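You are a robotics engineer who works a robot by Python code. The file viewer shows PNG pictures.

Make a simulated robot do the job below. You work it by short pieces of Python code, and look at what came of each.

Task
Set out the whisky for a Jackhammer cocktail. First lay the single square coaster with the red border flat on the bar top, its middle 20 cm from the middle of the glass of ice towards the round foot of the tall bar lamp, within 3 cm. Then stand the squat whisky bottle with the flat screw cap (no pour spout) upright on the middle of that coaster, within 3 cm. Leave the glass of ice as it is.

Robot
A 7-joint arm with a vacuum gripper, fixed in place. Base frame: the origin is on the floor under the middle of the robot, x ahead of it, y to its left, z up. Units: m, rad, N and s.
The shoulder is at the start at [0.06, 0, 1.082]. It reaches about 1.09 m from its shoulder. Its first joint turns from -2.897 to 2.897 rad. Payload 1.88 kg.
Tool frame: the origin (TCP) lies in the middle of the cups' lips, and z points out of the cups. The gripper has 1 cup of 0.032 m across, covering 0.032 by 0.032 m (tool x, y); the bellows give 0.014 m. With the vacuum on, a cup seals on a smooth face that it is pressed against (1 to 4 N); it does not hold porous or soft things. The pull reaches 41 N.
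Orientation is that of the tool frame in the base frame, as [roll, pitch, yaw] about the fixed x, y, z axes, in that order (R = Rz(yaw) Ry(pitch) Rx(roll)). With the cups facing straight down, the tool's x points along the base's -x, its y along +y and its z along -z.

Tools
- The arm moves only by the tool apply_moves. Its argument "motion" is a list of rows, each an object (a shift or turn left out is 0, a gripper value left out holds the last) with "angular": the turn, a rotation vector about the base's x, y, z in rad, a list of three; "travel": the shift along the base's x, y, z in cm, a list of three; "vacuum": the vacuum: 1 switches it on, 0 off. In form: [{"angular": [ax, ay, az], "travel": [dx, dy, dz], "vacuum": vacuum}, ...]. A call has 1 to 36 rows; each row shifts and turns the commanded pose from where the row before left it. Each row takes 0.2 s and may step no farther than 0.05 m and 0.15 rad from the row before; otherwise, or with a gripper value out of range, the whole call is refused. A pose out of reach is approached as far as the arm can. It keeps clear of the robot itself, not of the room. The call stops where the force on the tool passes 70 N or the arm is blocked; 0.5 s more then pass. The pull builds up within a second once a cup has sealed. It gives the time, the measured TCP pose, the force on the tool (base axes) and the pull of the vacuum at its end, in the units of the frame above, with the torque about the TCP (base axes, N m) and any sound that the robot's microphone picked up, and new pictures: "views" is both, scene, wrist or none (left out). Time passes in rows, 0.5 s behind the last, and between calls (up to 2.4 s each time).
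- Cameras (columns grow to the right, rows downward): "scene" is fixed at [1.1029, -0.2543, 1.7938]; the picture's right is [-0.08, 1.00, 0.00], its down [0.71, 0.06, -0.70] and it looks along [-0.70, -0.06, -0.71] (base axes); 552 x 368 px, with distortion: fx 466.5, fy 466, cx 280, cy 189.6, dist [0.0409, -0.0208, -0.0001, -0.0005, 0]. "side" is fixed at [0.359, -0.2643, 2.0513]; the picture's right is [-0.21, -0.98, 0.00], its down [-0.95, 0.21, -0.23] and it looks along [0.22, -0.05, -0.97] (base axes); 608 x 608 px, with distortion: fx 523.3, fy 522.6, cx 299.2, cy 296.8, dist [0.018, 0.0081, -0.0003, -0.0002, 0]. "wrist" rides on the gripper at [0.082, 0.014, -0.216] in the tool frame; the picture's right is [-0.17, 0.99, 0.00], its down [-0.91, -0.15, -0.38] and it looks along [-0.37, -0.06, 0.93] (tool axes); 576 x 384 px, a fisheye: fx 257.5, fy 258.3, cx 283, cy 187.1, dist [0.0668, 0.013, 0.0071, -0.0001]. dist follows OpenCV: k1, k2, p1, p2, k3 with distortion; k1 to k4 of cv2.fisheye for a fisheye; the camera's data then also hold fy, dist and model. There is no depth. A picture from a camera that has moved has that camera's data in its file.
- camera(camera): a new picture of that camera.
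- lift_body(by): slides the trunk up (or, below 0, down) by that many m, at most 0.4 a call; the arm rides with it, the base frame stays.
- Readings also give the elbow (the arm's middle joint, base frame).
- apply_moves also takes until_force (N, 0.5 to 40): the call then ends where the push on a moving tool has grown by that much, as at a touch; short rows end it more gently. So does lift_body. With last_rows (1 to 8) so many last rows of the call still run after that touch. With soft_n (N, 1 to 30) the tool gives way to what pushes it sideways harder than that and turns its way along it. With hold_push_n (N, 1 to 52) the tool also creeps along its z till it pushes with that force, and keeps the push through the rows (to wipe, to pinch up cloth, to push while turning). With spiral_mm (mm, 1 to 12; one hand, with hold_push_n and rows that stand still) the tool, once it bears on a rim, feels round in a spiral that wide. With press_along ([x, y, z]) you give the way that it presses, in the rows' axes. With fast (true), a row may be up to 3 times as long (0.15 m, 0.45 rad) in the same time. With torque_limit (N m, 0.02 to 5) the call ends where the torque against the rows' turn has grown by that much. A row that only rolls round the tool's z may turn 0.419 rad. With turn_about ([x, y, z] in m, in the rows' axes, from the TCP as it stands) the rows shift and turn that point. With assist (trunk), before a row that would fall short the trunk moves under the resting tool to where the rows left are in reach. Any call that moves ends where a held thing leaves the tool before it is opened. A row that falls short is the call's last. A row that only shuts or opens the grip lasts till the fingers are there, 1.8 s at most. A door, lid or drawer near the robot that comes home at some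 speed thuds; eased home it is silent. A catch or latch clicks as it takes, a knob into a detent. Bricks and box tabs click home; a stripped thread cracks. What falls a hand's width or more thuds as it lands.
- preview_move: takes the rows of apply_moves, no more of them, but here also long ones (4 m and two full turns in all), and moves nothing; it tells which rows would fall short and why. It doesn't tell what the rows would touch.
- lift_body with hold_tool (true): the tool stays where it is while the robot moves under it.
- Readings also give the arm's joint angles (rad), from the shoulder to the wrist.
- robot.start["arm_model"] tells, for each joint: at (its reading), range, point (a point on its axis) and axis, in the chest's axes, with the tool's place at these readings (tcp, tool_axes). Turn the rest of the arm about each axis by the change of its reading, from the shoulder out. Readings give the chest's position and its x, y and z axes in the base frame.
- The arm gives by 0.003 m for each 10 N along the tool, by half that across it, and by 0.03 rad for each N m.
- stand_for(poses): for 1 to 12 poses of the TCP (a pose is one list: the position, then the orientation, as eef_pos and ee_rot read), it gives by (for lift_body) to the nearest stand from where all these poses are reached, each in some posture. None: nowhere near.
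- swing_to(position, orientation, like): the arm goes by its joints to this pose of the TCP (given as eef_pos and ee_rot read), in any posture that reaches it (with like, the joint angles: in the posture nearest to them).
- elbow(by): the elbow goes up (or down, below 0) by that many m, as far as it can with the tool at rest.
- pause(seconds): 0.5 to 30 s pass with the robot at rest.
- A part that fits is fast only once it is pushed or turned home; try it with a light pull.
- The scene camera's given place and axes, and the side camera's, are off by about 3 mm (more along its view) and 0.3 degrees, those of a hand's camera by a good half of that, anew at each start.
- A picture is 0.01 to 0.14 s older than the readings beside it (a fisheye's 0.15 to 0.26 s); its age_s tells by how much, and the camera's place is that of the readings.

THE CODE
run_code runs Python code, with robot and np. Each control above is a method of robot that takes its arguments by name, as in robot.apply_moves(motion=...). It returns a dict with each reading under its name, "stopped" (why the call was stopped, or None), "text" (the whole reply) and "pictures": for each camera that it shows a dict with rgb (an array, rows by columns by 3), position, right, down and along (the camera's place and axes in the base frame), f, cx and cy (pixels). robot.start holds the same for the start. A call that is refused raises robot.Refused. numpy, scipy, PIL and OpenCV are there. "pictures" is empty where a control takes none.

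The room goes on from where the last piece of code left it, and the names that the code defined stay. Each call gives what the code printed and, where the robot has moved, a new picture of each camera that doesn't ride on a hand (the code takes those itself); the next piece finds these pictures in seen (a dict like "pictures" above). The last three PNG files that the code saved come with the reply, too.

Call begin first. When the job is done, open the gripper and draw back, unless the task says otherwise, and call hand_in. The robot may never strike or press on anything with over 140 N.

Request:
begin()

```text
The code runs in /workdir/runs/start0.
clock: 0.0
eef_pos: [0.436, 0.0504, 1.325]
ee_rot: [3.141, 0.001, 3.14]
force: [1.0, 0.5, -0.7]
ft_torque: [-0.01, -0.03, 0.01]
pull: 0.1
joint angles: [-0.131, 0.065, -0.202, 1.41, -0.895, 2.381, -0.763]
elbow: [0.0833, 0.0018, 1.4841]
trunk travel left (down, up): [-0.525, 0.065]
chest position: [-0.0001, 0.0015, 1.0816]
chest axes: [[1.0, -0.0002, -0.0001], [0.0002, 1.0, -0.0004], [0.0001, 0.0004, 1.0]]
at 0 s; pictures: scene, side
```

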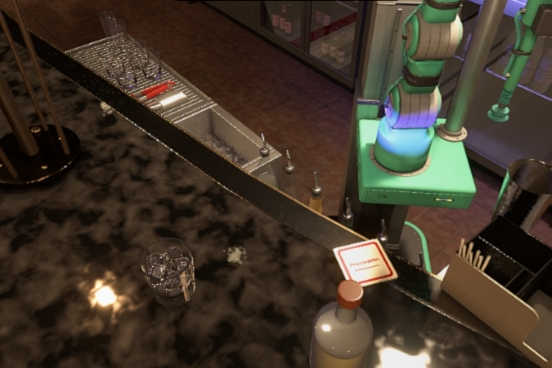

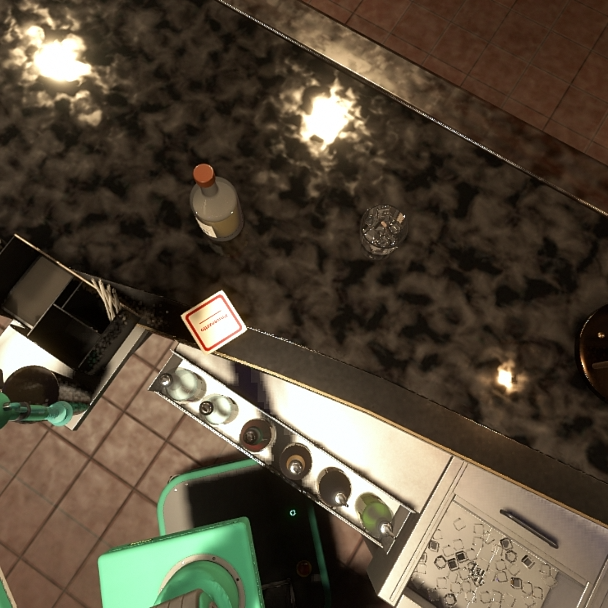

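```python
import numpy as np, cv2
from PIL import Image
s=robot.start
for k,v in s.items():
    if k!='pictures': print(k,v)
for k,p in s['pictures'].items():
    print(k,{a:b for a,b in p.items() if a!='rgb'})
r=robot.camera(camera='wrist')
print(r['text'])
p=r['pictures']['wrist']
print({a:b for a,b in p.items() if a!='rgb'})
Image.fromarray(p['rgb']).resize((1152,768),Image.LANCZOS).save('w.png')
Image.fromarray(s['pictures']['scene']['rgb']).resize((1380,920),Image.LANCZOS).save('sc.png')
Image.fromarray(s['pictures']['side']['rgb']).resize((1216,1216),Image.LANCZOS).save('si.png')
```

```text
stopped None
text clock: 0.0
eef_pos: [0.436, 0.0504, 1.325]
ee_rot: [3.141, 0.001, 3.14]
force: [1.0, 0.5, -0.7]
ft_torque: [-0.01, -0.03, 0.01]
pull: 0.1
joint angles: [-0.131, 0.065, -0.202, 1.41, -0.895, 2.381, -0.763]
elbow: [0.0833, 0.0018, 1.4841]
trunk travel left (down, up): [-0.525, 0.065]
chest position: [-0.0001, 0.0015, 1.0816]
chest axes: [[1.0, -0.0002, -0.0001], [0.0002, 1.0, -0.0004], [0.0001, 0.0004, 1.0]]
clock 0.0
eef_pos [0.436, 0.0504, 1.325]
ee_rot [3.141, 0.001, 3.14]
force [1.0, 0.5, -0.7]
ft_torque [-0.01, -0.03, 0.01]
pull 0.1
joint angles [-0.131, 0.065, -0.202, 1.41, -0.895, 2.381, -0.763]
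elbow [0.0833, 0.0018, 1.4841]
trunk travel left (down, up) [-0.525, 0.065]
chest position [-0.0001, 0.0015, 1.0816]
chest axes [[1.0, -0.0002, -0.0001], [0.0002, 1.0, -0.0004], [0.0001, 0.0004, 1.0]]
arm_model {'at': [-0.13125, 0.0651, -0.20211, 1.41023, -0.89483, 2.37993, -0.76341], 'range': [[-2.86234, 2.86234], [-1.46608, 2.05949], [-0.45379, 1.65806], [0.03491, 2.56563], [-2.86234, 2.86234], [-2.86234, 2.86234], [-3.00197, 3.00197]], 'point': [[0.0599, -0.0004, -0.1724], [0.0599, -0.0004, 0.0006], [0.0726, 0.0012, 0.1984], [0.0846, 0.0027, 0.4002], [0.1891, 0.0164, 0.4739], [0.4356, 0.0489, 0.5502], [0.4357, 0.049, 0.4802]], 'axis': [[0.0001, 0.0004, -1.0], [-0.1308, 0.9914, 0.0004], [-0.1308, 0.9914, 0.0004], [-0.1308, 0.9914, 0.0004], [0.9478, 0.1249, 0.2934], [0.5996, 0.6258, -0.4988], [0.0008, 0.0014, -1.0]], 'slides': [False, False, False, False, False, False, False], 'tcp': [0.4358, 0.0493, 0.2442], 'tool_axes': [[-1.0, 0.0009, -0.0008], [0.0009, 1.0, 0.0014], [0.0008, 0.0014, -1.0]]}
scene {'position': array([ 1.1029, -0.2543,  1.7938]), 'right': array([-0.0848,  0.9964,  0.    ]), 'down': array([ 0.7102,  0.0604, -0.7014]), 'along': array([-0.6989, -0.0594, -0.7127]), 'f': 466.5, 'cx': 280.0, 'cy': 189.6, 'fy': 466.0, 'dist': array([ 0.0409, -0.0208, -0.0001, -0.0005,  0.    ]), 'model': 'radial', 'age_s': 0.127}
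wrist {'position': array([0.3551, 0.0639, 1.5413]), 'right': array([1.654e-01, 9.862e-01, 5.000e-04]), 'down': array([ 0.9142, -0.1534,  0.375 ]), 'along': array([ 0.3699, -0.0615, -0.927 ]), 'f': 257.5, 'cx': 283.0, 'cy': 187.1, 'fy': 258.3, 'dist': array([ 0.0668,  0.013 ,  0.0071, -0.0001]), 'model': 'fisheye', 'age_s': 0.211}
side {'position': array([ 0.359 , -0.2643,  2.0513]), 'right': array([-0.2113, -0.9774,  0.    ]), 'down': array([-0.9518,  0.2058, -0.2273]), 'along': array([ 0.2221, -0.048 , -0.9738]), 'f': 523.3, 'cx': 299.2, 'cy': 296.8, 'fy': 522.6, 'dist': array([ 0.018 ,  0.0081, -0.0003, -0.0002,  0.    ]), 'model': 'radial', 'age_s': 0.075}
taken
{'position': array([0.3551, 0.0639, 1.5413]), 'right': array([1.654e-01, 9.862e-01, 5.000e-04]), 'down': array([ 0.9142, -0.1534,  0.375 ]), 'along': array([ 0.3699, -0.0615, -0.927 ]), 'f': 257.5, 'cx': 283.0, 'cy': 187.1, 'fy': 258.3, 'dist': array([ 0.0668,  0.013 ,  0.0071, -0.0001]), 'model': 'fisheye', 'age_s': 0.211}
at 0 s; pictures: w.png, sc.png, si.png
```

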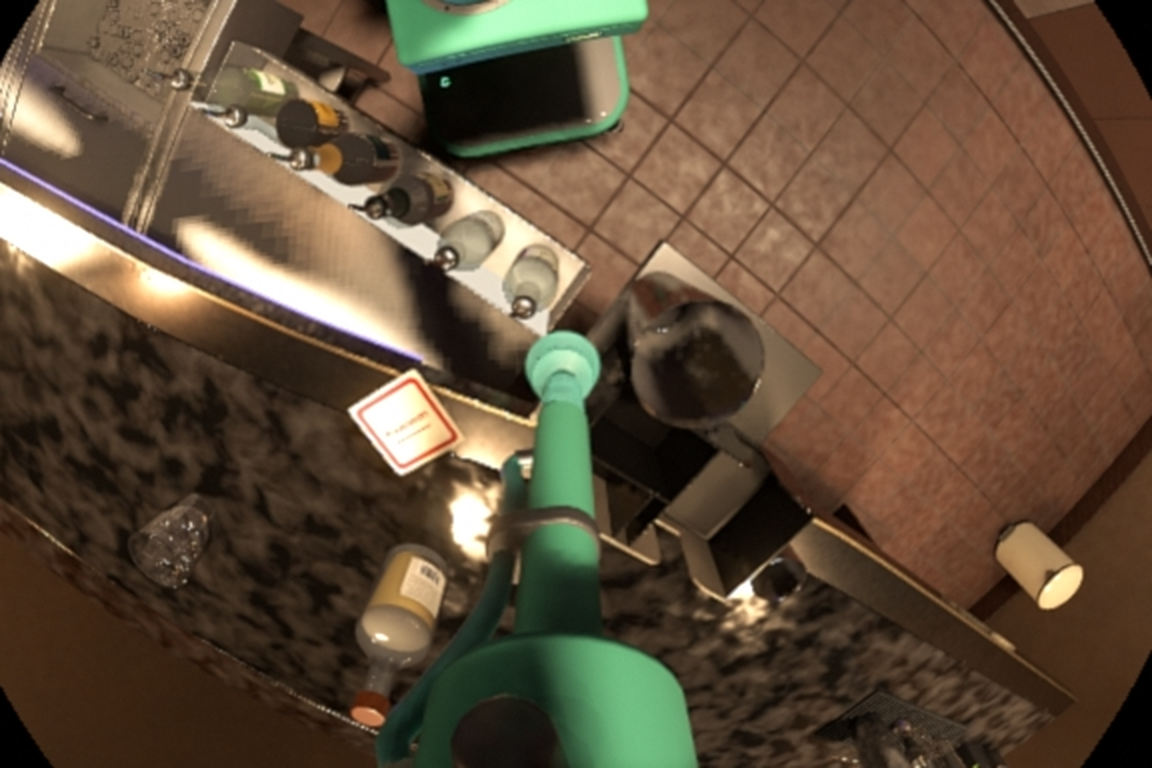

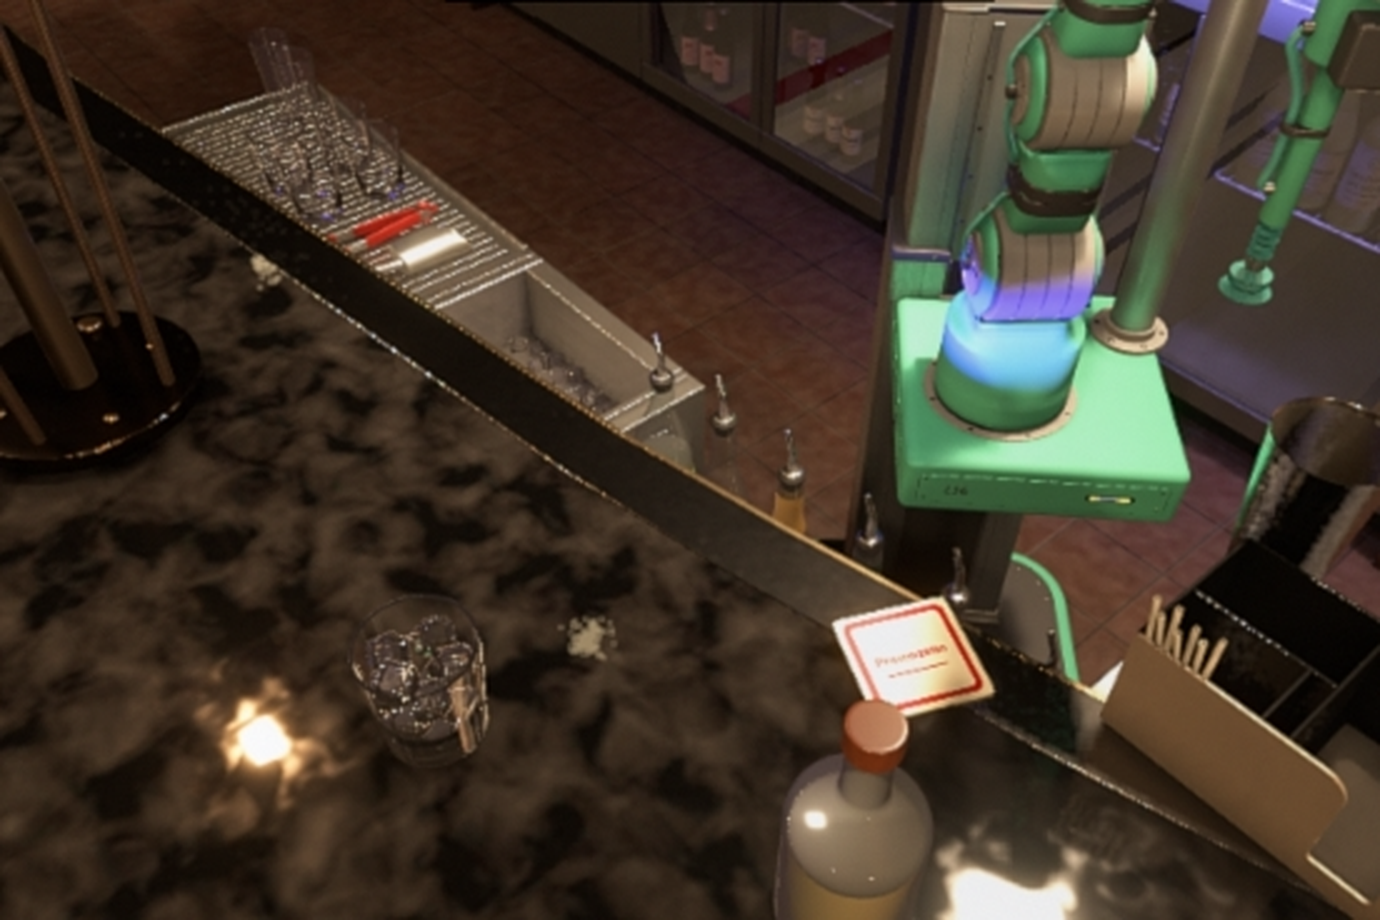

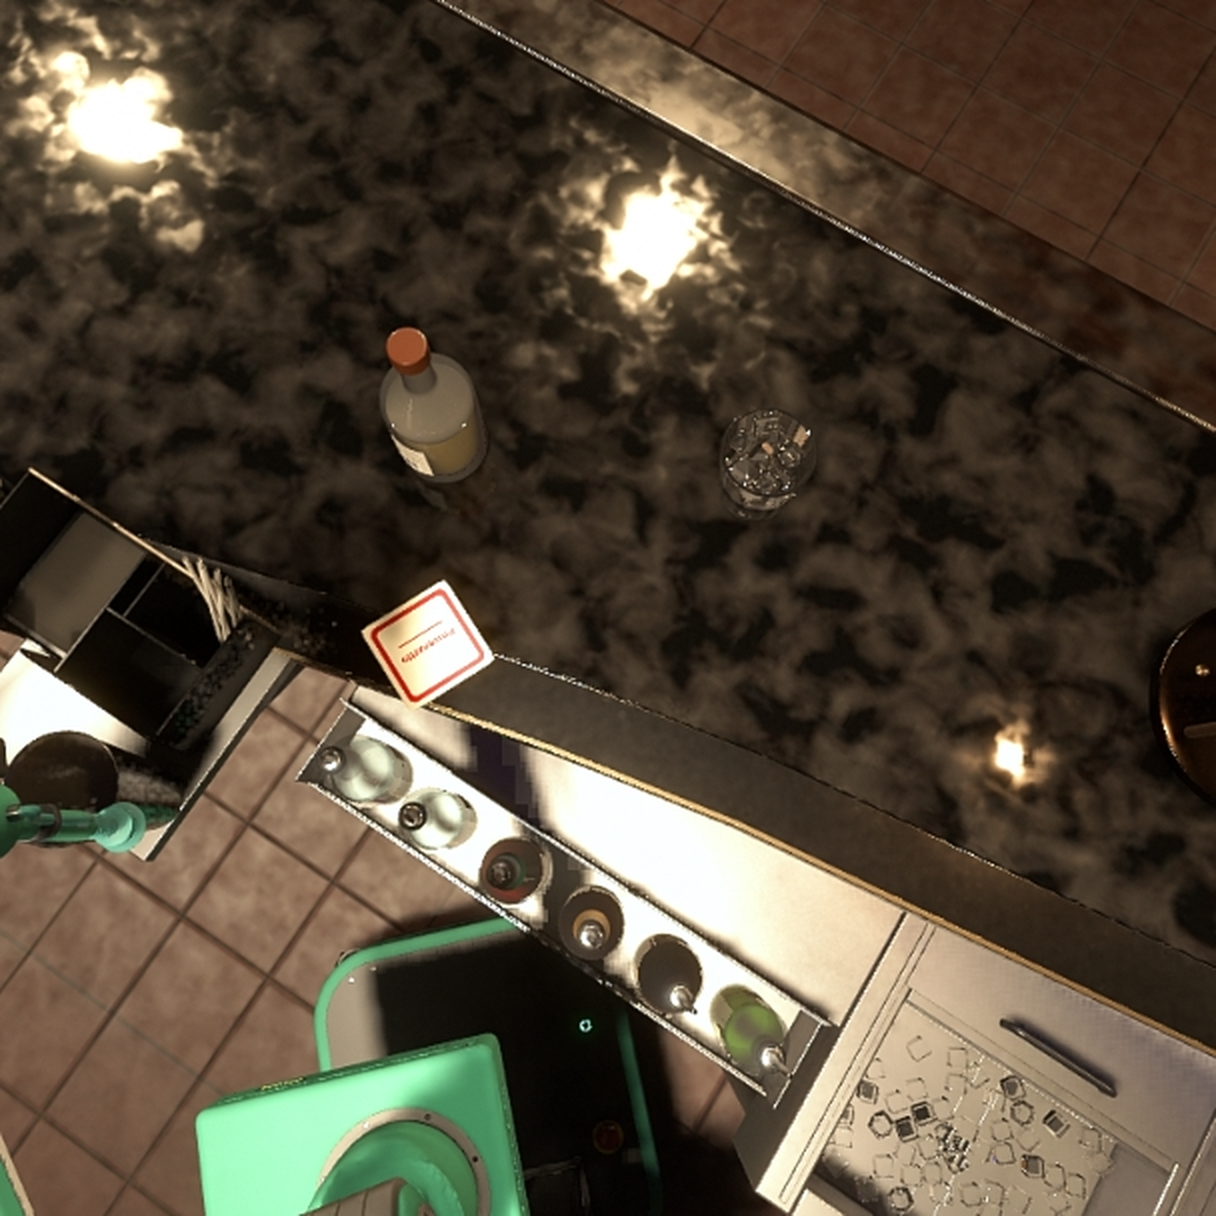

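```python
def K(p): return np.array([[p['f'],0,p['cx']],[0,p.get('fy',p['f']),p['cy']],[0,0,1.]])
def Rm(p):
    R=np.array([p['right'],p['down'],p['along']],float).T
    u,_,vt=np.linalg.svd(R); return u@vt
def ray(p,uv):
    a=np.array(uv,float).reshape(1,1,2)
    if p['model']=='fisheye': n=cv2.fisheye.undistortPoints(a,K(p),np.array(p['dist'],float))
    else: n=cv2.undistortPoints(a,K(p),np.array(p['dist'],float))
    d=Rm(p)@np.array([n[0,0,0],n[0,0,1],1.]); return np.array(p['position'],float),d/np.linalg.norm(d)
def proj(p,X):
    X=np.atleast_2d(np.array(X,float)); c=(X-p['position'])@Rm(p)
    if p['model']=='fisheye': uv,_=cv2.fisheye.projectPoints(c.reshape(-1,1,3),np.zeros(3),np.zeros(3),K(p),np.array(p['dist'],float))
    else: uv,_=cv2.projectPoints(c.reshape(-1,1,3),np.zeros(3),np.zeros(3),K(p),np.array(p['dist'],float))
    return uv.reshape(-1,2)
def onz(p,uv,z):
    o,d=ray(p,uv); return o+d*(z-o[2])/d[2]
def tri(obs):
    A=np.zeros((3,3));b=np.zeros(3);rs=[ray(p,uv) for p,uv in obs]
    for o,d in rs:
        M=np.eye(3)-np.outer(d,d);A+=M;b+=M@o
    X=np.linalg.solve(A,b)
    return X,[float(np.linalg.norm(np.cross(X-o,d))) for o,d in rs]
from PIL import ImageDraw
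def crop(p,box,sc,gamma=1.0,grid=10,marks=None):
    x0,y0,x1,y1=box
    a=(255*(p['rgb']/255.)**gamma).astype(np.uint8)
    im=Image.fromarray(a).crop(box).resize(((x1-x0)*sc,(y1-y0)*sc),Image.BICUBIC)
    d=ImageDraw.Draw(im)
    if grid:
        for x in range((x0//grid+1)*grid,x1,grid):
            X=(x-x0+.5)*sc; d.line([X,0,X,8],fill='cyan'); d.text((X-8,9),str(x),fill='cyan')
        for y in range((y0//grid+1)*grid,y1,grid):
            Y=(y-y0+.5)*sc; d.line([0,Y,8,Y],fill='cyan'); d.text((10,Y-5),str(y),fill='cyan')
    if marks is not None:
        for u,v in marks:
            X=(u-x0+.5)*sc;Y=(v-y0+.5)*sc; d.ellipse([X-1.5,Y-1.5,X+1.5,Y+1.5],fill='lime')
    return im
def hcat(ims,name):
    W=sum(i.width for i in ims);H=max(i.height for i in ims)
    o=Image.new('RGB',(W,H));x=0
    for i in ims:o.paste(i,(x,0));x+=i.width
    o.save(name)
SC0=s['pictures']['scene'];SI0=s['pictures']['side'];W0=p
def f(u,v,k): return ((u+.5)/k-.5,(v+.5)/k-.5)
cor=[((833,622),(495,657),(348,411)),((943,597),(414,709),(413,368)),((996,692),(361,631),(466,439)),((878,719),(443,579),(401,476))]
for a,b,c in cor:
    print(tri([(SC0,f(*a,2.5)),(SI0,f(*b,2)),(W0,f(*c,2))]))
print('cap',tri([(SC0,f(876,726,2.5)),(SI0,f(407,346,2)),(W0,f(369,714,2))]))
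print('glass rim',tri([(SC0,f(417,655,2.5)),(SI0,f(769,453,2)),(W0,f(161,560,2))]))
hcat([crop(SC0,(125,225,215,320),7,.6),crop(SI0,(340,185,430,280),7,.6)],'a.png')
hcat([crop(SC0,(0,100,100,200),7,.6),crop(SI0,(548,290,608,420),6,.6)],'b.png')
hcat([crop(SC0,(315,225,415,320),7,.6),crop(SI0,(165,275,265,370),7,.6)],'c.png')
```

```text
(array([ 0.54434398, -0.20195734,  1.07214533]), [0.002877604256964912, 0.001813358134550093, 0.0014474728253656632])
(array([ 0.51117899, -0.11701414,  1.07004233]), [0.00405503841431339, 0.0027177050910282136, 0.0015370082297568159])
(array([ 0.59683125, -0.08227067,  1.07019691]), [0.0026254626494825978, 0.0016968825320265392, 0.001666948904656847])
(array([ 0.62986584, -0.16800261,  1.07281951]), [0.001306592790504269, 0.0016048958800279753, 0.0009958890041754948])
cap (array([ 0.76863359, -0.19416133,  1.27803288]), [0.001433135709513355, 0.001356208702614361, 0.0006622210261420121])
glass rim (array([ 0.66103831, -0.48342933,  1.15905821]), [0.00354524012298457, 0.003970477014307414, 0.0027608950794791027])
at 0 s; pictures: a.png, b.png, c.png
```

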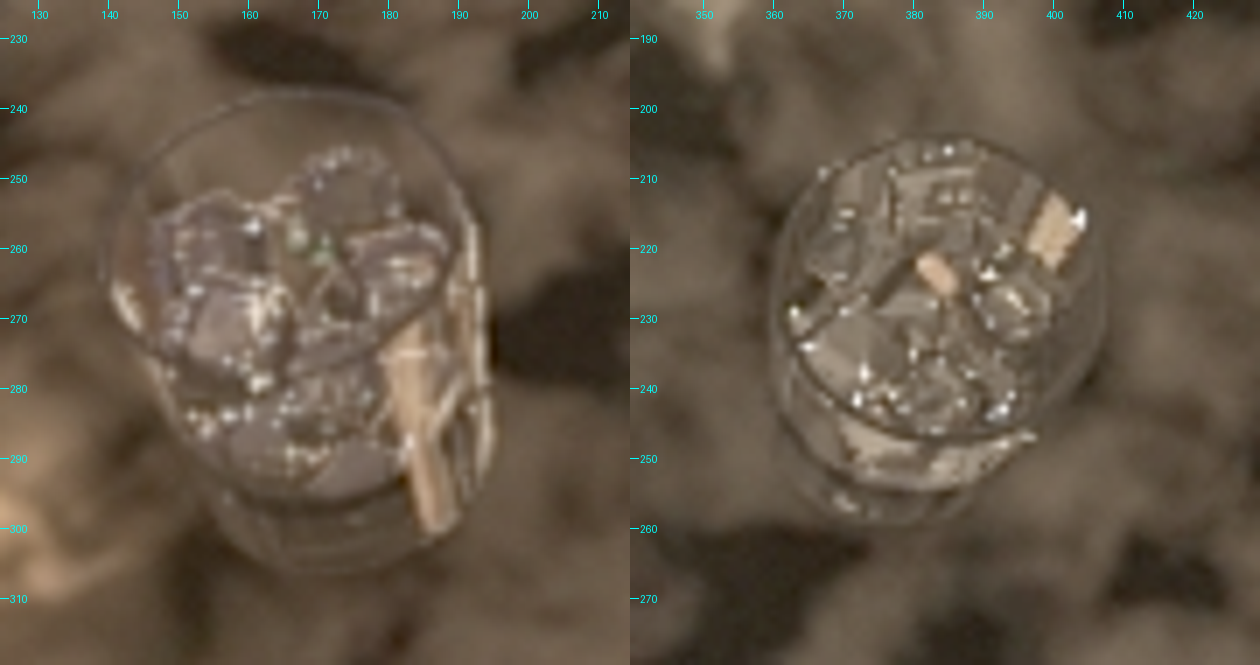

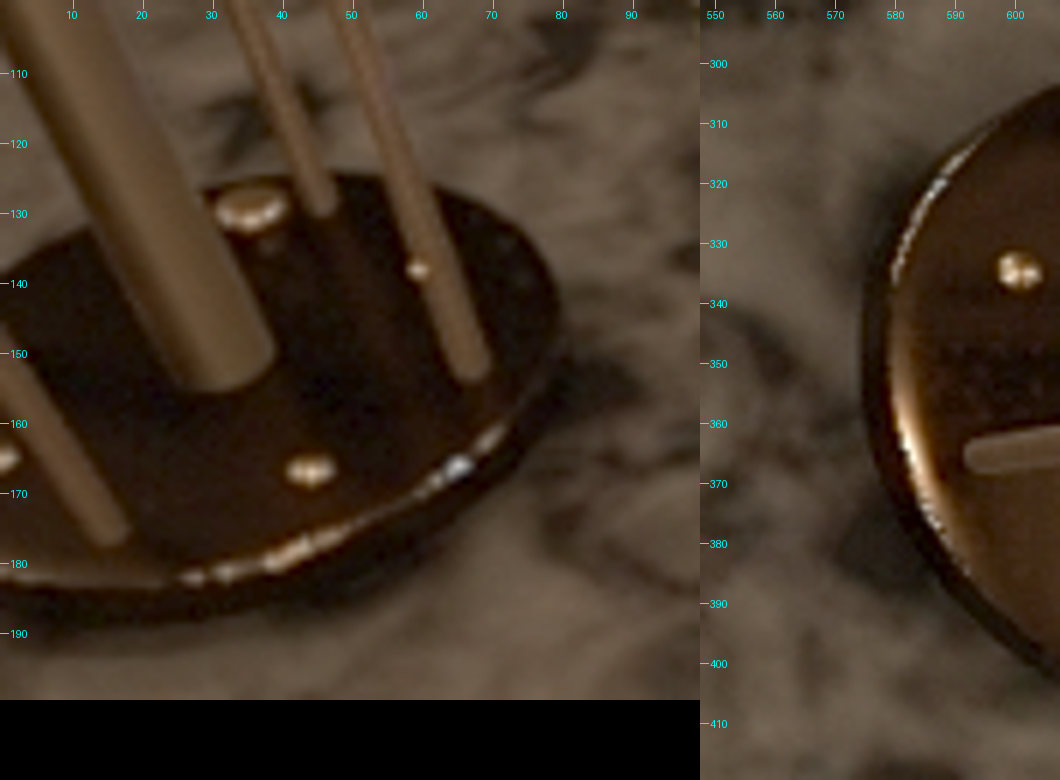

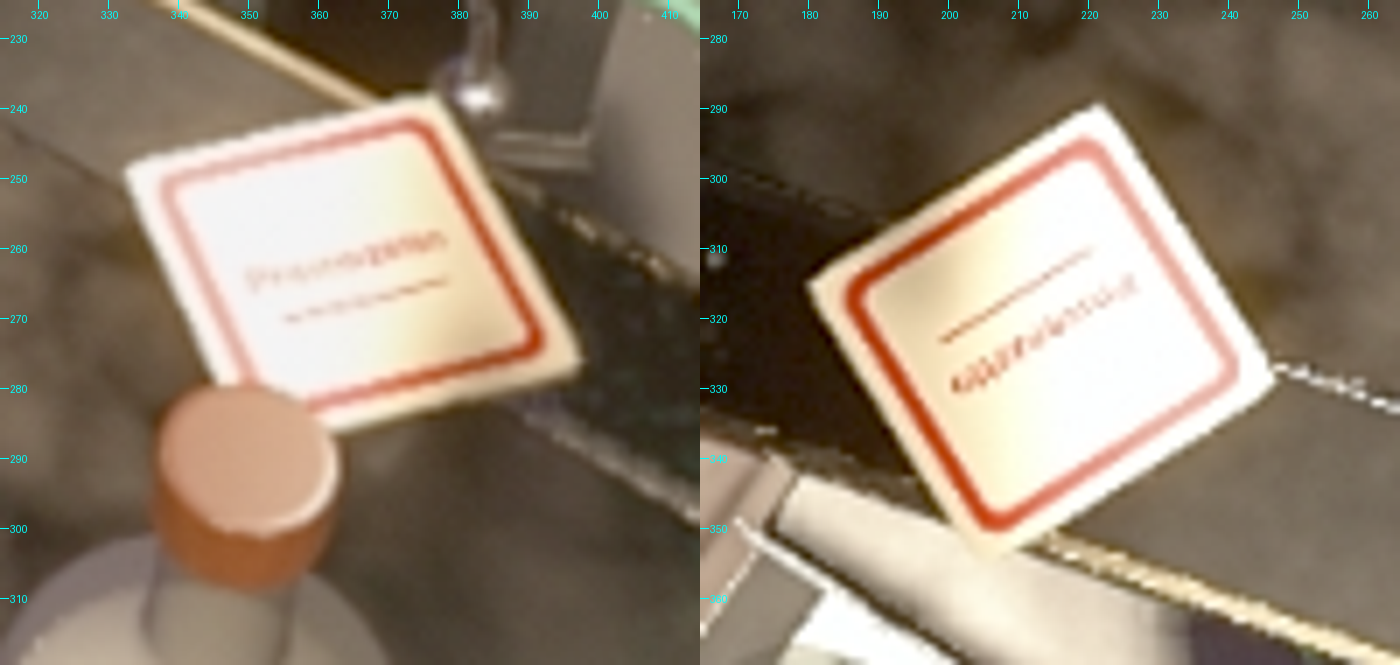

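```python
G,e=tri([(SC0,(165.5,258)),(SI0,(384.3,225.5))]);print('glass rim',G,e)
print('screw',tri([(SC0,(44,166.6)),(SI0,(600.7,334.5))]))
print('rod',tri([(SC0,(66.8,152)),(SI0,(593.5,365.5))]))
for z in (1.08,1.09,1.1): print(onz(SC0,(31.5,150),z))
cap,e=tri([(SC0,(349.8,290)),(SI0,f(407,346,2))]);print(cap,e)
print(onz(SC0,(337,290),cap[2]),onz(SC0,(362.7,290),cap[2]))
L=onz(SC0,(31.5,150),1.09)
d=(L-G)[:2];print(np.linalg.norm(d));d/=np.linalg.norm(d);T=G[:2]+.2*d;print(T)
for z in (1.08,1.29,1.35):
    print(robot.stand_for(poses=[[T[0],T[1],z,np.pi,0,np.pi],[cap[0],cap[1],1.33,np.pi,0,np.pi],[.57,-.142,1.07,np.pi,0,np.pi]])['text'])
print(proj(SC0,[*T,1.07]),proj(SI0,[*T,1.07]))
```

```text
glass rim [ 0.6580391  -0.48399809  1.16240182] [0.0017089376347926679, 0.0017089376347928255]
screw (array([ 0.39040917, -0.83489992,  1.09492066]), [0.0016898608955322719, 0.0016898608955323532])
rod (array([ 0.33948384, -0.80400113,  1.09519054]), [0.0007119169116366514, 0.0007119169116365609])
[ 0.32342997 -0.89805998  1.08      ]
[ 0.33434997 -0.88904121  1.09      ]
[ 0.34526998 -0.88002243  1.1       ]
[ 0.76839653 -0.1941399   1.27695077] [0.0010605373335501702, 0.0010605373335502049]
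[ 0.76977767 -0.2093795   1.27695077] [ 0.76690996 -0.17664981  1.27695077]
0.5184926055097232
[ 0.53318134 -0.64023681]
by: None
by: None
by: None
[[111.62665392 229.48438119]] [[470.42958974 286.36923135]]
at 0 s; pictures: scene, side
```

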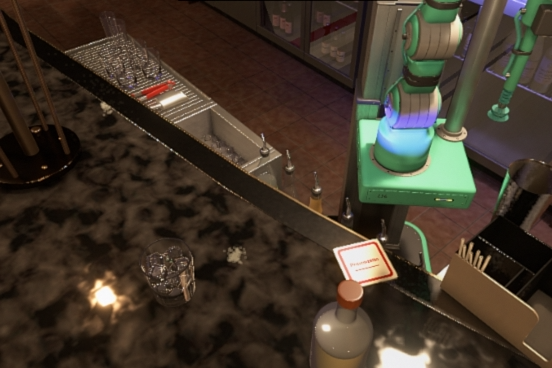

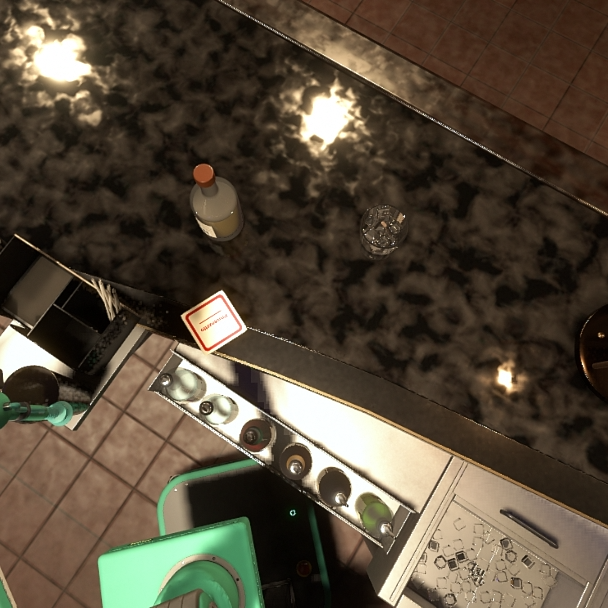

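```python
from scipy.spatial.transform import Rotation as Rot
AM=s['arm_model']
def fk(q,chest=(0,0.0015,1.0816)):
    R=np.eye(3);t=np.zeros(3);pts=[]
    for i in range(7):
        a=np.array(AM['axis'][i]);a=a/np.linalg.norm(a);p0=np.array(AM['point'][i])
        pts.append(R@p0+t+chest)
        Ri=Rot.from_rotvec(a*(q[i]-AM['at'][i])).as_matrix()
        t=t+R@(p0-Ri@p0);R=R@Ri
    return R@np.array(AM['tcp'])+t+chest, R@np.array(AM['tool_axes']).T, np.array(pts)
Rdown=Rot.from_euler('xyz',[np.pi,0,np.pi])
def ori(az,lean,roll=0):
    # tool z leans outward (towards azimuth az) by lean
    return Rot.from_euler('z',az)*Rot.from_euler('y',-lean)*Rdown*Rot.from_euler('z',roll)
def azim(P): return np.arctan2(P[1],P[0]-.06)
print(ori(0,.3).as_matrix().round(2))
for name,P in [('coaster',[.57,-.142,1.071]),('target',[*T,1.07]),('cap',cap),('captarget',[*T,1.281])]:
    out=[]
    for l in (0,5,10,15,20,25,30):
        e=ori(azim(P),np.radians(l)).as_euler('xyz')
        out.append((l,robot.stand_for(poses=[[*map(float,P),*map(float,e)]])['text']))
    print(name,out)
```

```text
[[-0.96  0.    0.3 ]
 [ 0.    1.    0.  ]
 [-0.3   0.   -0.96]]
coaster [(0, 'by: 0.0'), (5, 'by: 0.0'), (10, 'by: 0.0'), (15, 'by: 0.0'), (20, 'by: 0.0'), (25, 'by: 0.0'), (30, 'by: 0.0')]
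target [(0, 'by: None'), (5, 'by: None'), (10, 'by: None'), (15, 'by: None'), (20, 'by: 0.0'), (25, 'by: 0.0'), (30, 'by: 0.0')]
cap [(0, 'by: None'), (5, 'by: None'), (10, 'by: None'), (15, 'by: None'), (20, 'by: None'), (25, 'by: None'), (30, 'by: 0.0')]
captarget [(0, 'by: None'), (5, 'by: None'), (10, 'by: None'), (15, 'by: None'), (20, 'by: None'), (25, 'by: None'), (30, 'by: None')]
at 0 s; pictures: scene, side
```

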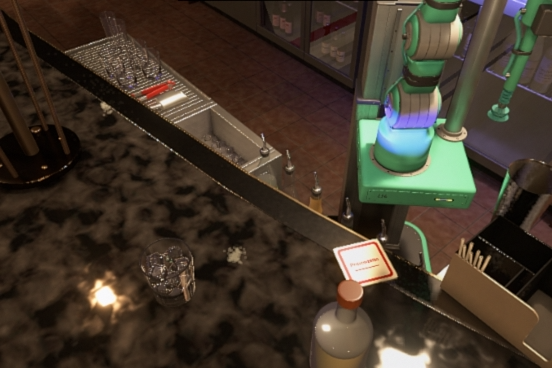

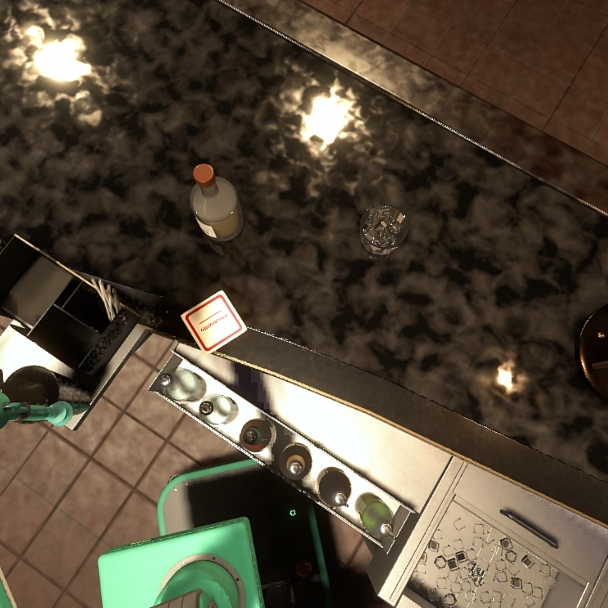

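```python
cur={'p':np.array(s['eef_pos']),'R':Rot.from_euler('xyz',s['ee_rot'])}
last={}
def upd(r):
    global last
    last=r
    cur['p']=np.array(r['eef_pos']);cur['R']=Rot.from_euler('xyz',r['ee_rot'])
def show(r):
    print({k:r.get(k) for k in ('stopped','clock','eef_pos','ee_rot','force','ft_torque','pull','joint angles','elbow','trunk travel left (down, up)')})
    ex=[l for l in r['text'].split('\n') if not any(l.startswith(k) for k in ('clock','eef_pos','ee_rot','force','ft_torque','pull','joint','elbow','trunk','chest'))]
    if ex: print(ex)
def rows_to(P,R=None,step=.03,astep=.1,p0=None,R0=None):
    p0=cur['p'] if p0 is None else p0;R0=cur['R'] if R0 is None else R0
    dp=np.array(P,float)-p0; rv=np.zeros(3) if R is None else (R*R0.inv()).as_rotvec()
    n=int(max(1,np.ceil(np.linalg.norm(dp)/step),np.ceil(np.linalg.norm(rv)/astep)))
    return [{'travel':[float(x) for x in dp*100/n],'angular':[float(x) for x in rv/n]} for _ in range(n)]
def prev(P,R=None,**k):
    r=robot.preview_move(motion=rows_to(P,R,step=.05,astep=.15,**k)[:36]);print(r['text']);return r
def go(P,R=None,step=.03,astep=.1,**k):
    rows=rows_to(P,R,step,astep)
    assert len(rows)<=36,len(rows)
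    r=robot.apply_moves(motion=rows,**k);upd(r);show(r);return r
def wr(name=None,sc=2,gamma=.8):
    p=robot.camera(camera='wrist')['pictures']['wrist']
    if name: Image.fromarray((255*(p['rgb']/255.)**gamma).astype(np.uint8)).resize((576*sc,384*sc),Image.LANCZOS).save(name)
    return p
prev([.45,-.25,1.36],ori(np.radians(-50),np.radians(45)))
```

```text
every row is in reach
at 0 s; pictures: scene, side
```

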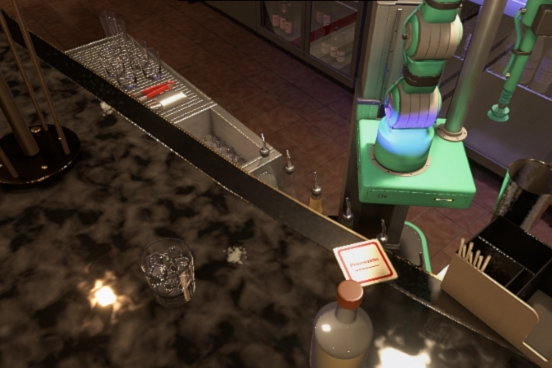

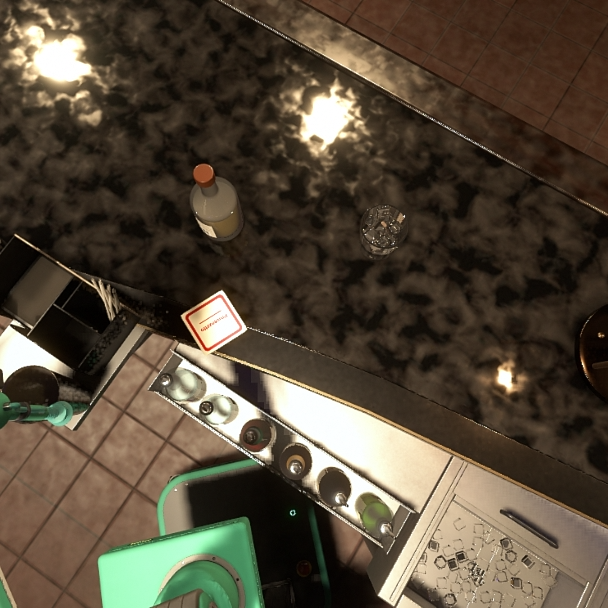

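```python
go([.45,-.25,1.36],ori(np.radians(-50),np.radians(45)))
W1=wr('w.png',gamma=.7)
```

```text
{'stopped': None, 'clock': 2.9, 'eef_pos': [0.4505, -0.2487, 1.3599], 'ee_rot': [3.136, 0.786, 2.268], 'force': [0.1, 0.2, -0.1], 'ft_torque': [0.02, -0.03, 0.03], 'pull': 0.0, 'joint angles': [0.328, -0.3, -0.126, 1.812, -0.778, 1.278, 0.257], 'elbow': [-0.0403, 0.0361, 1.4704], 'trunk travel left (down, up)': [-0.525, 0.065]}
at 3 s; pictures: scene, side, w.png
```

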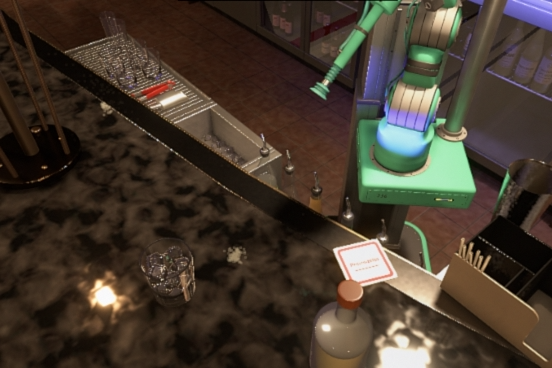

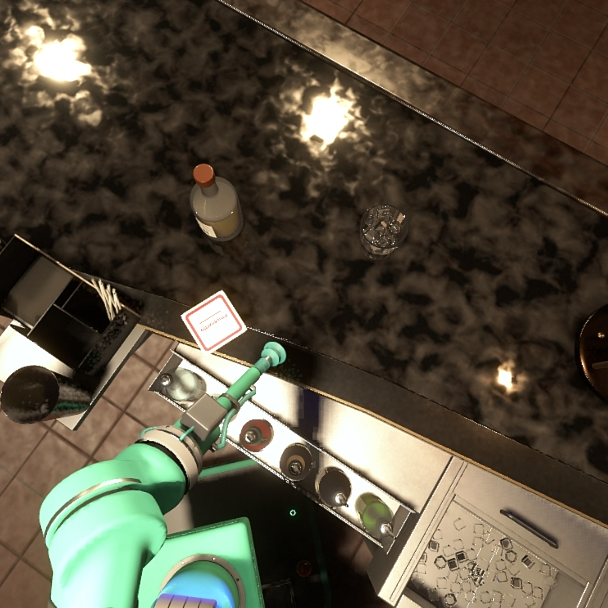

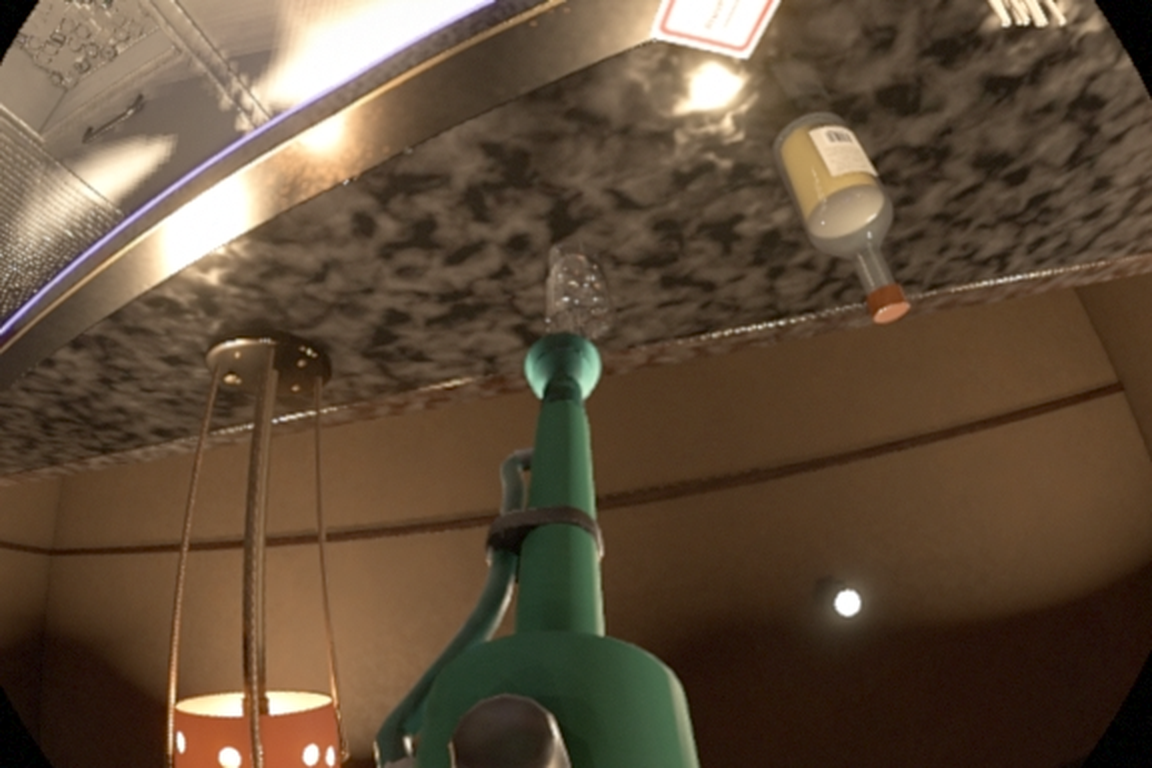

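```python
def circ(c,r,z,n=48):
    a=np.linspace(0,2*np.pi,n,endpoint=False);return np.c_[c[0]+r*np.cos(a),c[1]+r*np.sin(a),np.full(n,z)]
print('cap',tri([(SC0,(349.8,290)),(SI0,f(407,346,2)),(W1,f(891,312,2)),(W0,f(369,714,2))]))
L=onz(SC0,(31.5,150),1.093);print(L,proj(W1,L))
for u in [(176,709),(332,702)]:
    o,d=ray(W1,f(*u,2)); t=np.linalg.norm(L[:2]-o[:2])/np.linalg.norm(d[:2]);print('shade',o+t*d)
mk=np.r_[circ(L,.1,1.09),[L]]
hcat([crop(W1,(90,150,180,220),7,.6,marks=proj(W1,mk)),crop(SC0,(0,100,100,200),6,.6,marks=proj(SC0,mk))],'a.png')
B=np.array([.768,-.194])
mk=np.r_[circ(B,.043,1.07),circ(B,.043,1.19),circ(B,.0165,1.277)]
hcat([crop(W1,(370,40,470,170),6,.7,marks=proj(W1,mk)),crop(W0,(160,260,240,375),6,.7,marks=proj(W0,mk))],'b.png')
hcat([crop(SC0,(295,270,395,368),6,.7,marks=proj(SC0,mk)),crop(SI0,(170,150,265,260),6,.7,marks=proj(SI0,mk))],'c.png')
```

```text
cap (array([ 0.76859459, -0.19552282,  1.28045896]), [0.0027304129076079005, 0.0018900535406438592, 0.004813073719727066, 0.0021008984857464677])
[ 0.33762598 -0.88633558  1.093     ] [[133.55973573 183.42125418]]
shade [ 0.23274174 -0.88109981  1.58938458]
shade [ 0.44026855 -0.87819145  1.59113339]
at 3 s; pictures: a.png, b.png, c.png
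```

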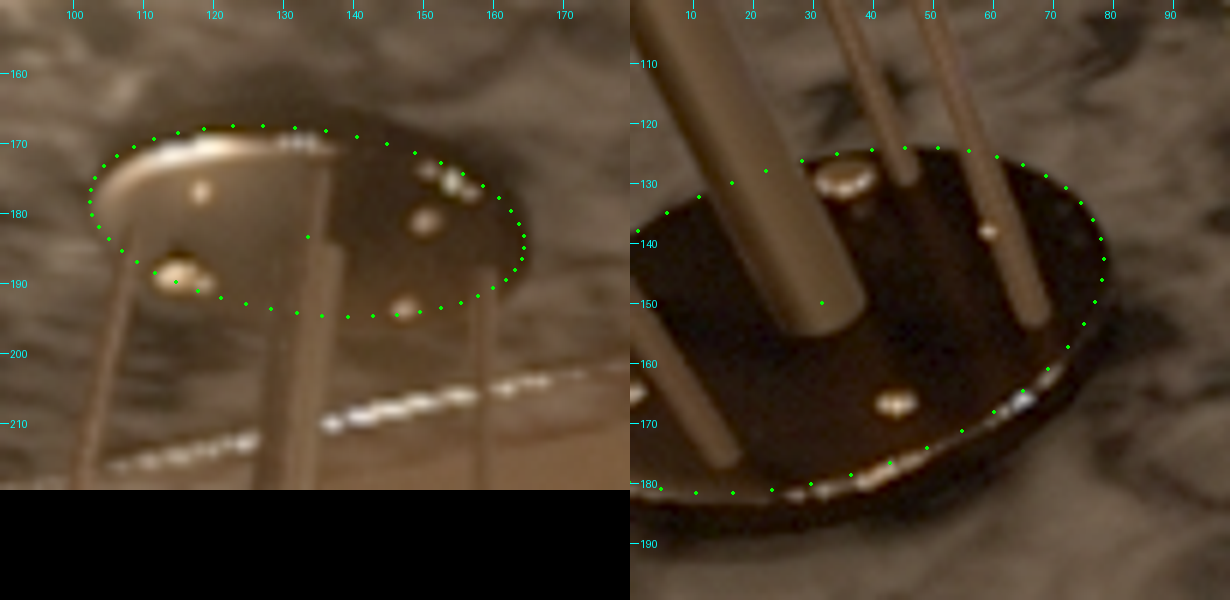

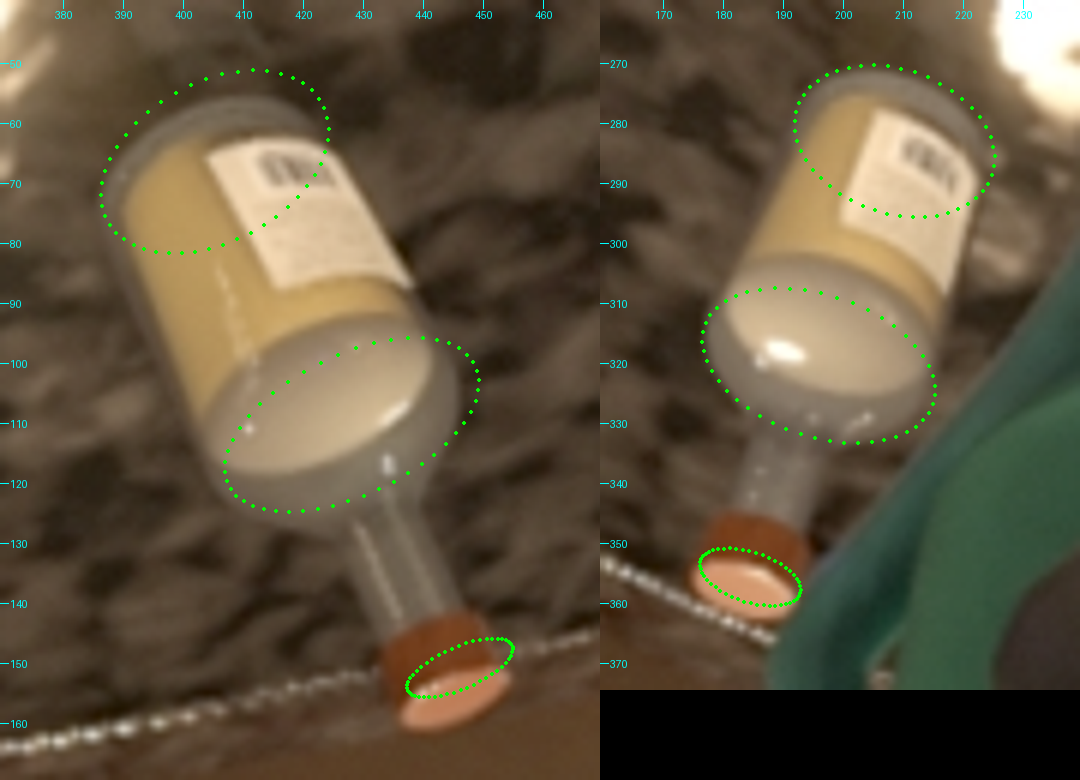

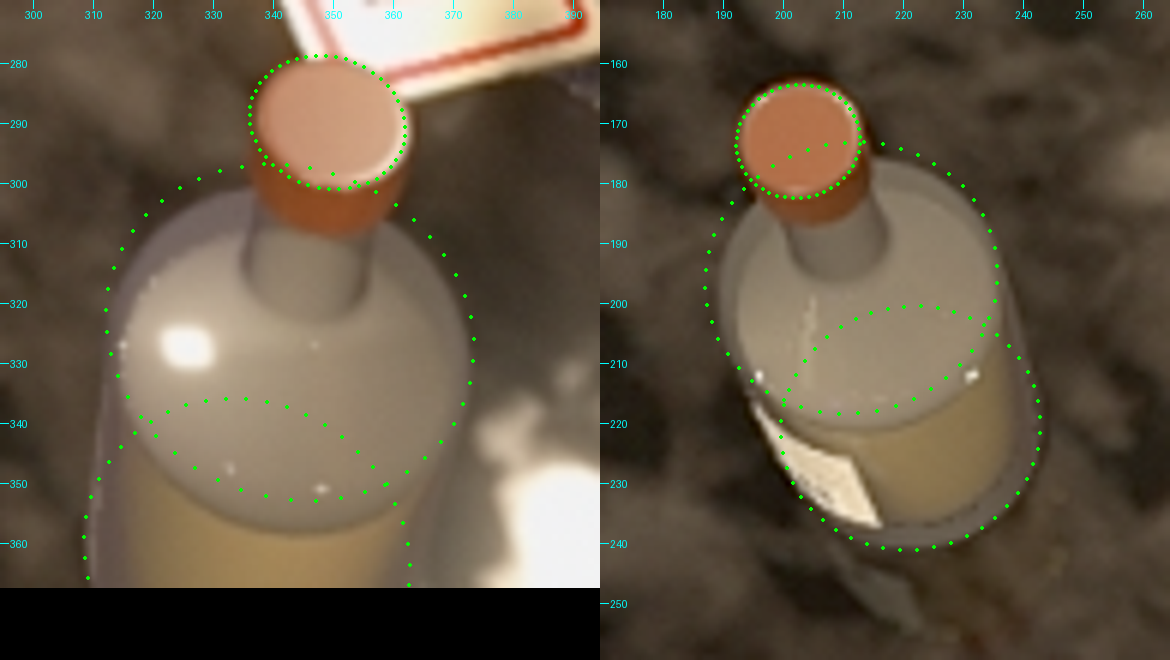

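```python
r=robot.lift_body(by=0.06);upd(r);show(r)
G=np.array([.659,-.484]);Lxy=L[:2]
d=(Lxy-G)/np.linalg.norm(Lxy-G);T=G+.2*d;print(T,np.degrees(azim(T)),np.hypot(T[0]-.06,T[1]))
az=azim(T);ur=np.array([np.cos(az),np.sin(az)])
for off in (0,.02,.03):
    for l in (0,5,8,11,14):
        print(off,l,end=' ');prev([*(T-off*ur),1.07],ori(az,np.radians(l)))
```

```text
{'stopped': None, 'clock': 4.2, 'eef_pos': [0.4502, -0.2493, 1.4206], 'ee_rot': [3.141, 0.786, 2.27], 'force': [-0.4, -0.6, -0.1], 'ft_torque': [0.0, 0.04, -0.01], 'pull': 0.0, 'joint angles': [0.325, -0.302, -0.124, 1.815, -0.782, 1.276, 0.26], 'elbow': [-0.0393, 0.0343, 1.5274], 'trunk travel left (down, up)': [-0.585, 0.005]}
[ 0.53417812 -0.6402674 ] -53.47657783550165 0.7967353575781295
0 0 would fall short: row 11 (row 11: the arm is stretched; short by 0.046 m and 0.07 rad; no clear posture reaches the last pose from here; it does with the tool turned by [-0.07, -0.524, 0.0] rad about the base axes; with assist the robot looks for a place from which the rows are in reach)
0 5 would fall short: row 11 (row 11: the arm is stretched; short by 0.023 m and 0.035 rad; no clear posture reaches the last pose from here; it does with the tool turned by [-0.209, -0.157, 0.0] rad about the base axes; with assist the robot looks for a place from which the rows are in reach)
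0 8 would fall short: row 11 (row 11: the arm is stretched; short by 0.004 m and 0.0 rad; no clear posture reaches the last pose from here; it does with the tool turned by [-0.209, -0.157, 0.0] rad about the base axes; with assist the robot looks for a place from which the rows are in reach)
0 11 every row is in reach
0 14 every row is in reach
0.02 0 would fall short: row 11 (row 11: the arm is stretched; short by 0.031 m and 0.052 rad; no clear posture reaches the last pose from here; it does with the tool turned by [-0.07, -0.524, 0.0] rad about the base axes; with assist the robot looks for a place from which the rows are in reach)
0.02 5 every row is in reach
0.02 8 every row is in reach
0.02 11 every row is in reach
0.02 14 every row is in reach
0.03 0 would fall short: row 11 (row 11: the arm is stretched; short by 0.02 m and 0.035 rad; no clear posture reaches the last pose from here; it does with the tool turned by [-0.209, -0.157, 0.0] rad about the base axes; with assist the robot looks for a place from which the rows are in reach)
0.03 5 every row is in reach
0.03 8 every row is in reach
0.03 11 every row is in reach
0.03 14 every row is in reach
at 4 s; pictures: scene, side
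```

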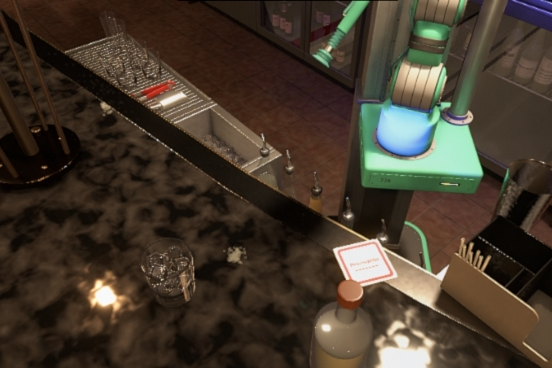

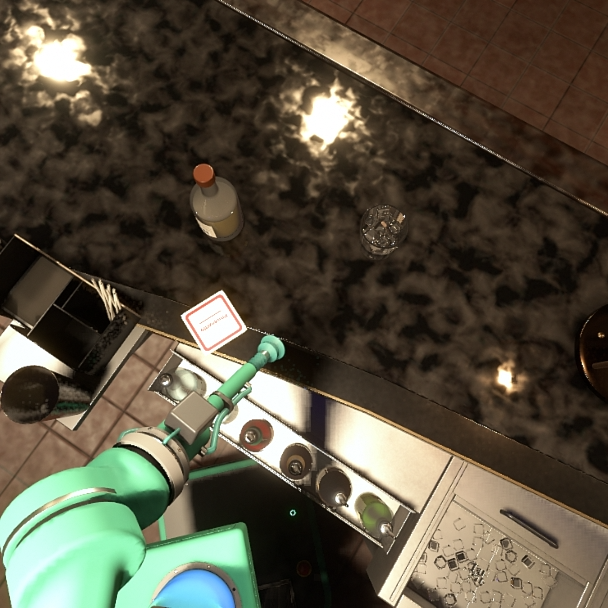

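```python
C=np.array([.5705,-.142]);azc=azim(C)
go([.54,-.135,1.16],ori(azc,np.radians(6)))
robot.pause(seconds=.5)
W2=wr('w.png',gamma=.9)
```

```text
{'stopped': None, 'clock': 6.8, 'eef_pos': [0.5396, -0.1353, 1.1587], 'ee_rot': [3.139, 0.106, 2.871], 'force': [-0.8, 0.0, -0.6], 'ft_torque': [0.0, -0.06, 0.0], 'pull': 0.0, 'joint angles': [0.278, 0.105, 0.04, 1.702, -0.4, 1.408, -0.408], 'elbow': [0.1454, -0.0233, 1.5294], 'trunk travel left (down, up)': [-0.585, 0.005]}
at 7 s; pictures: scene, side, w.png
```

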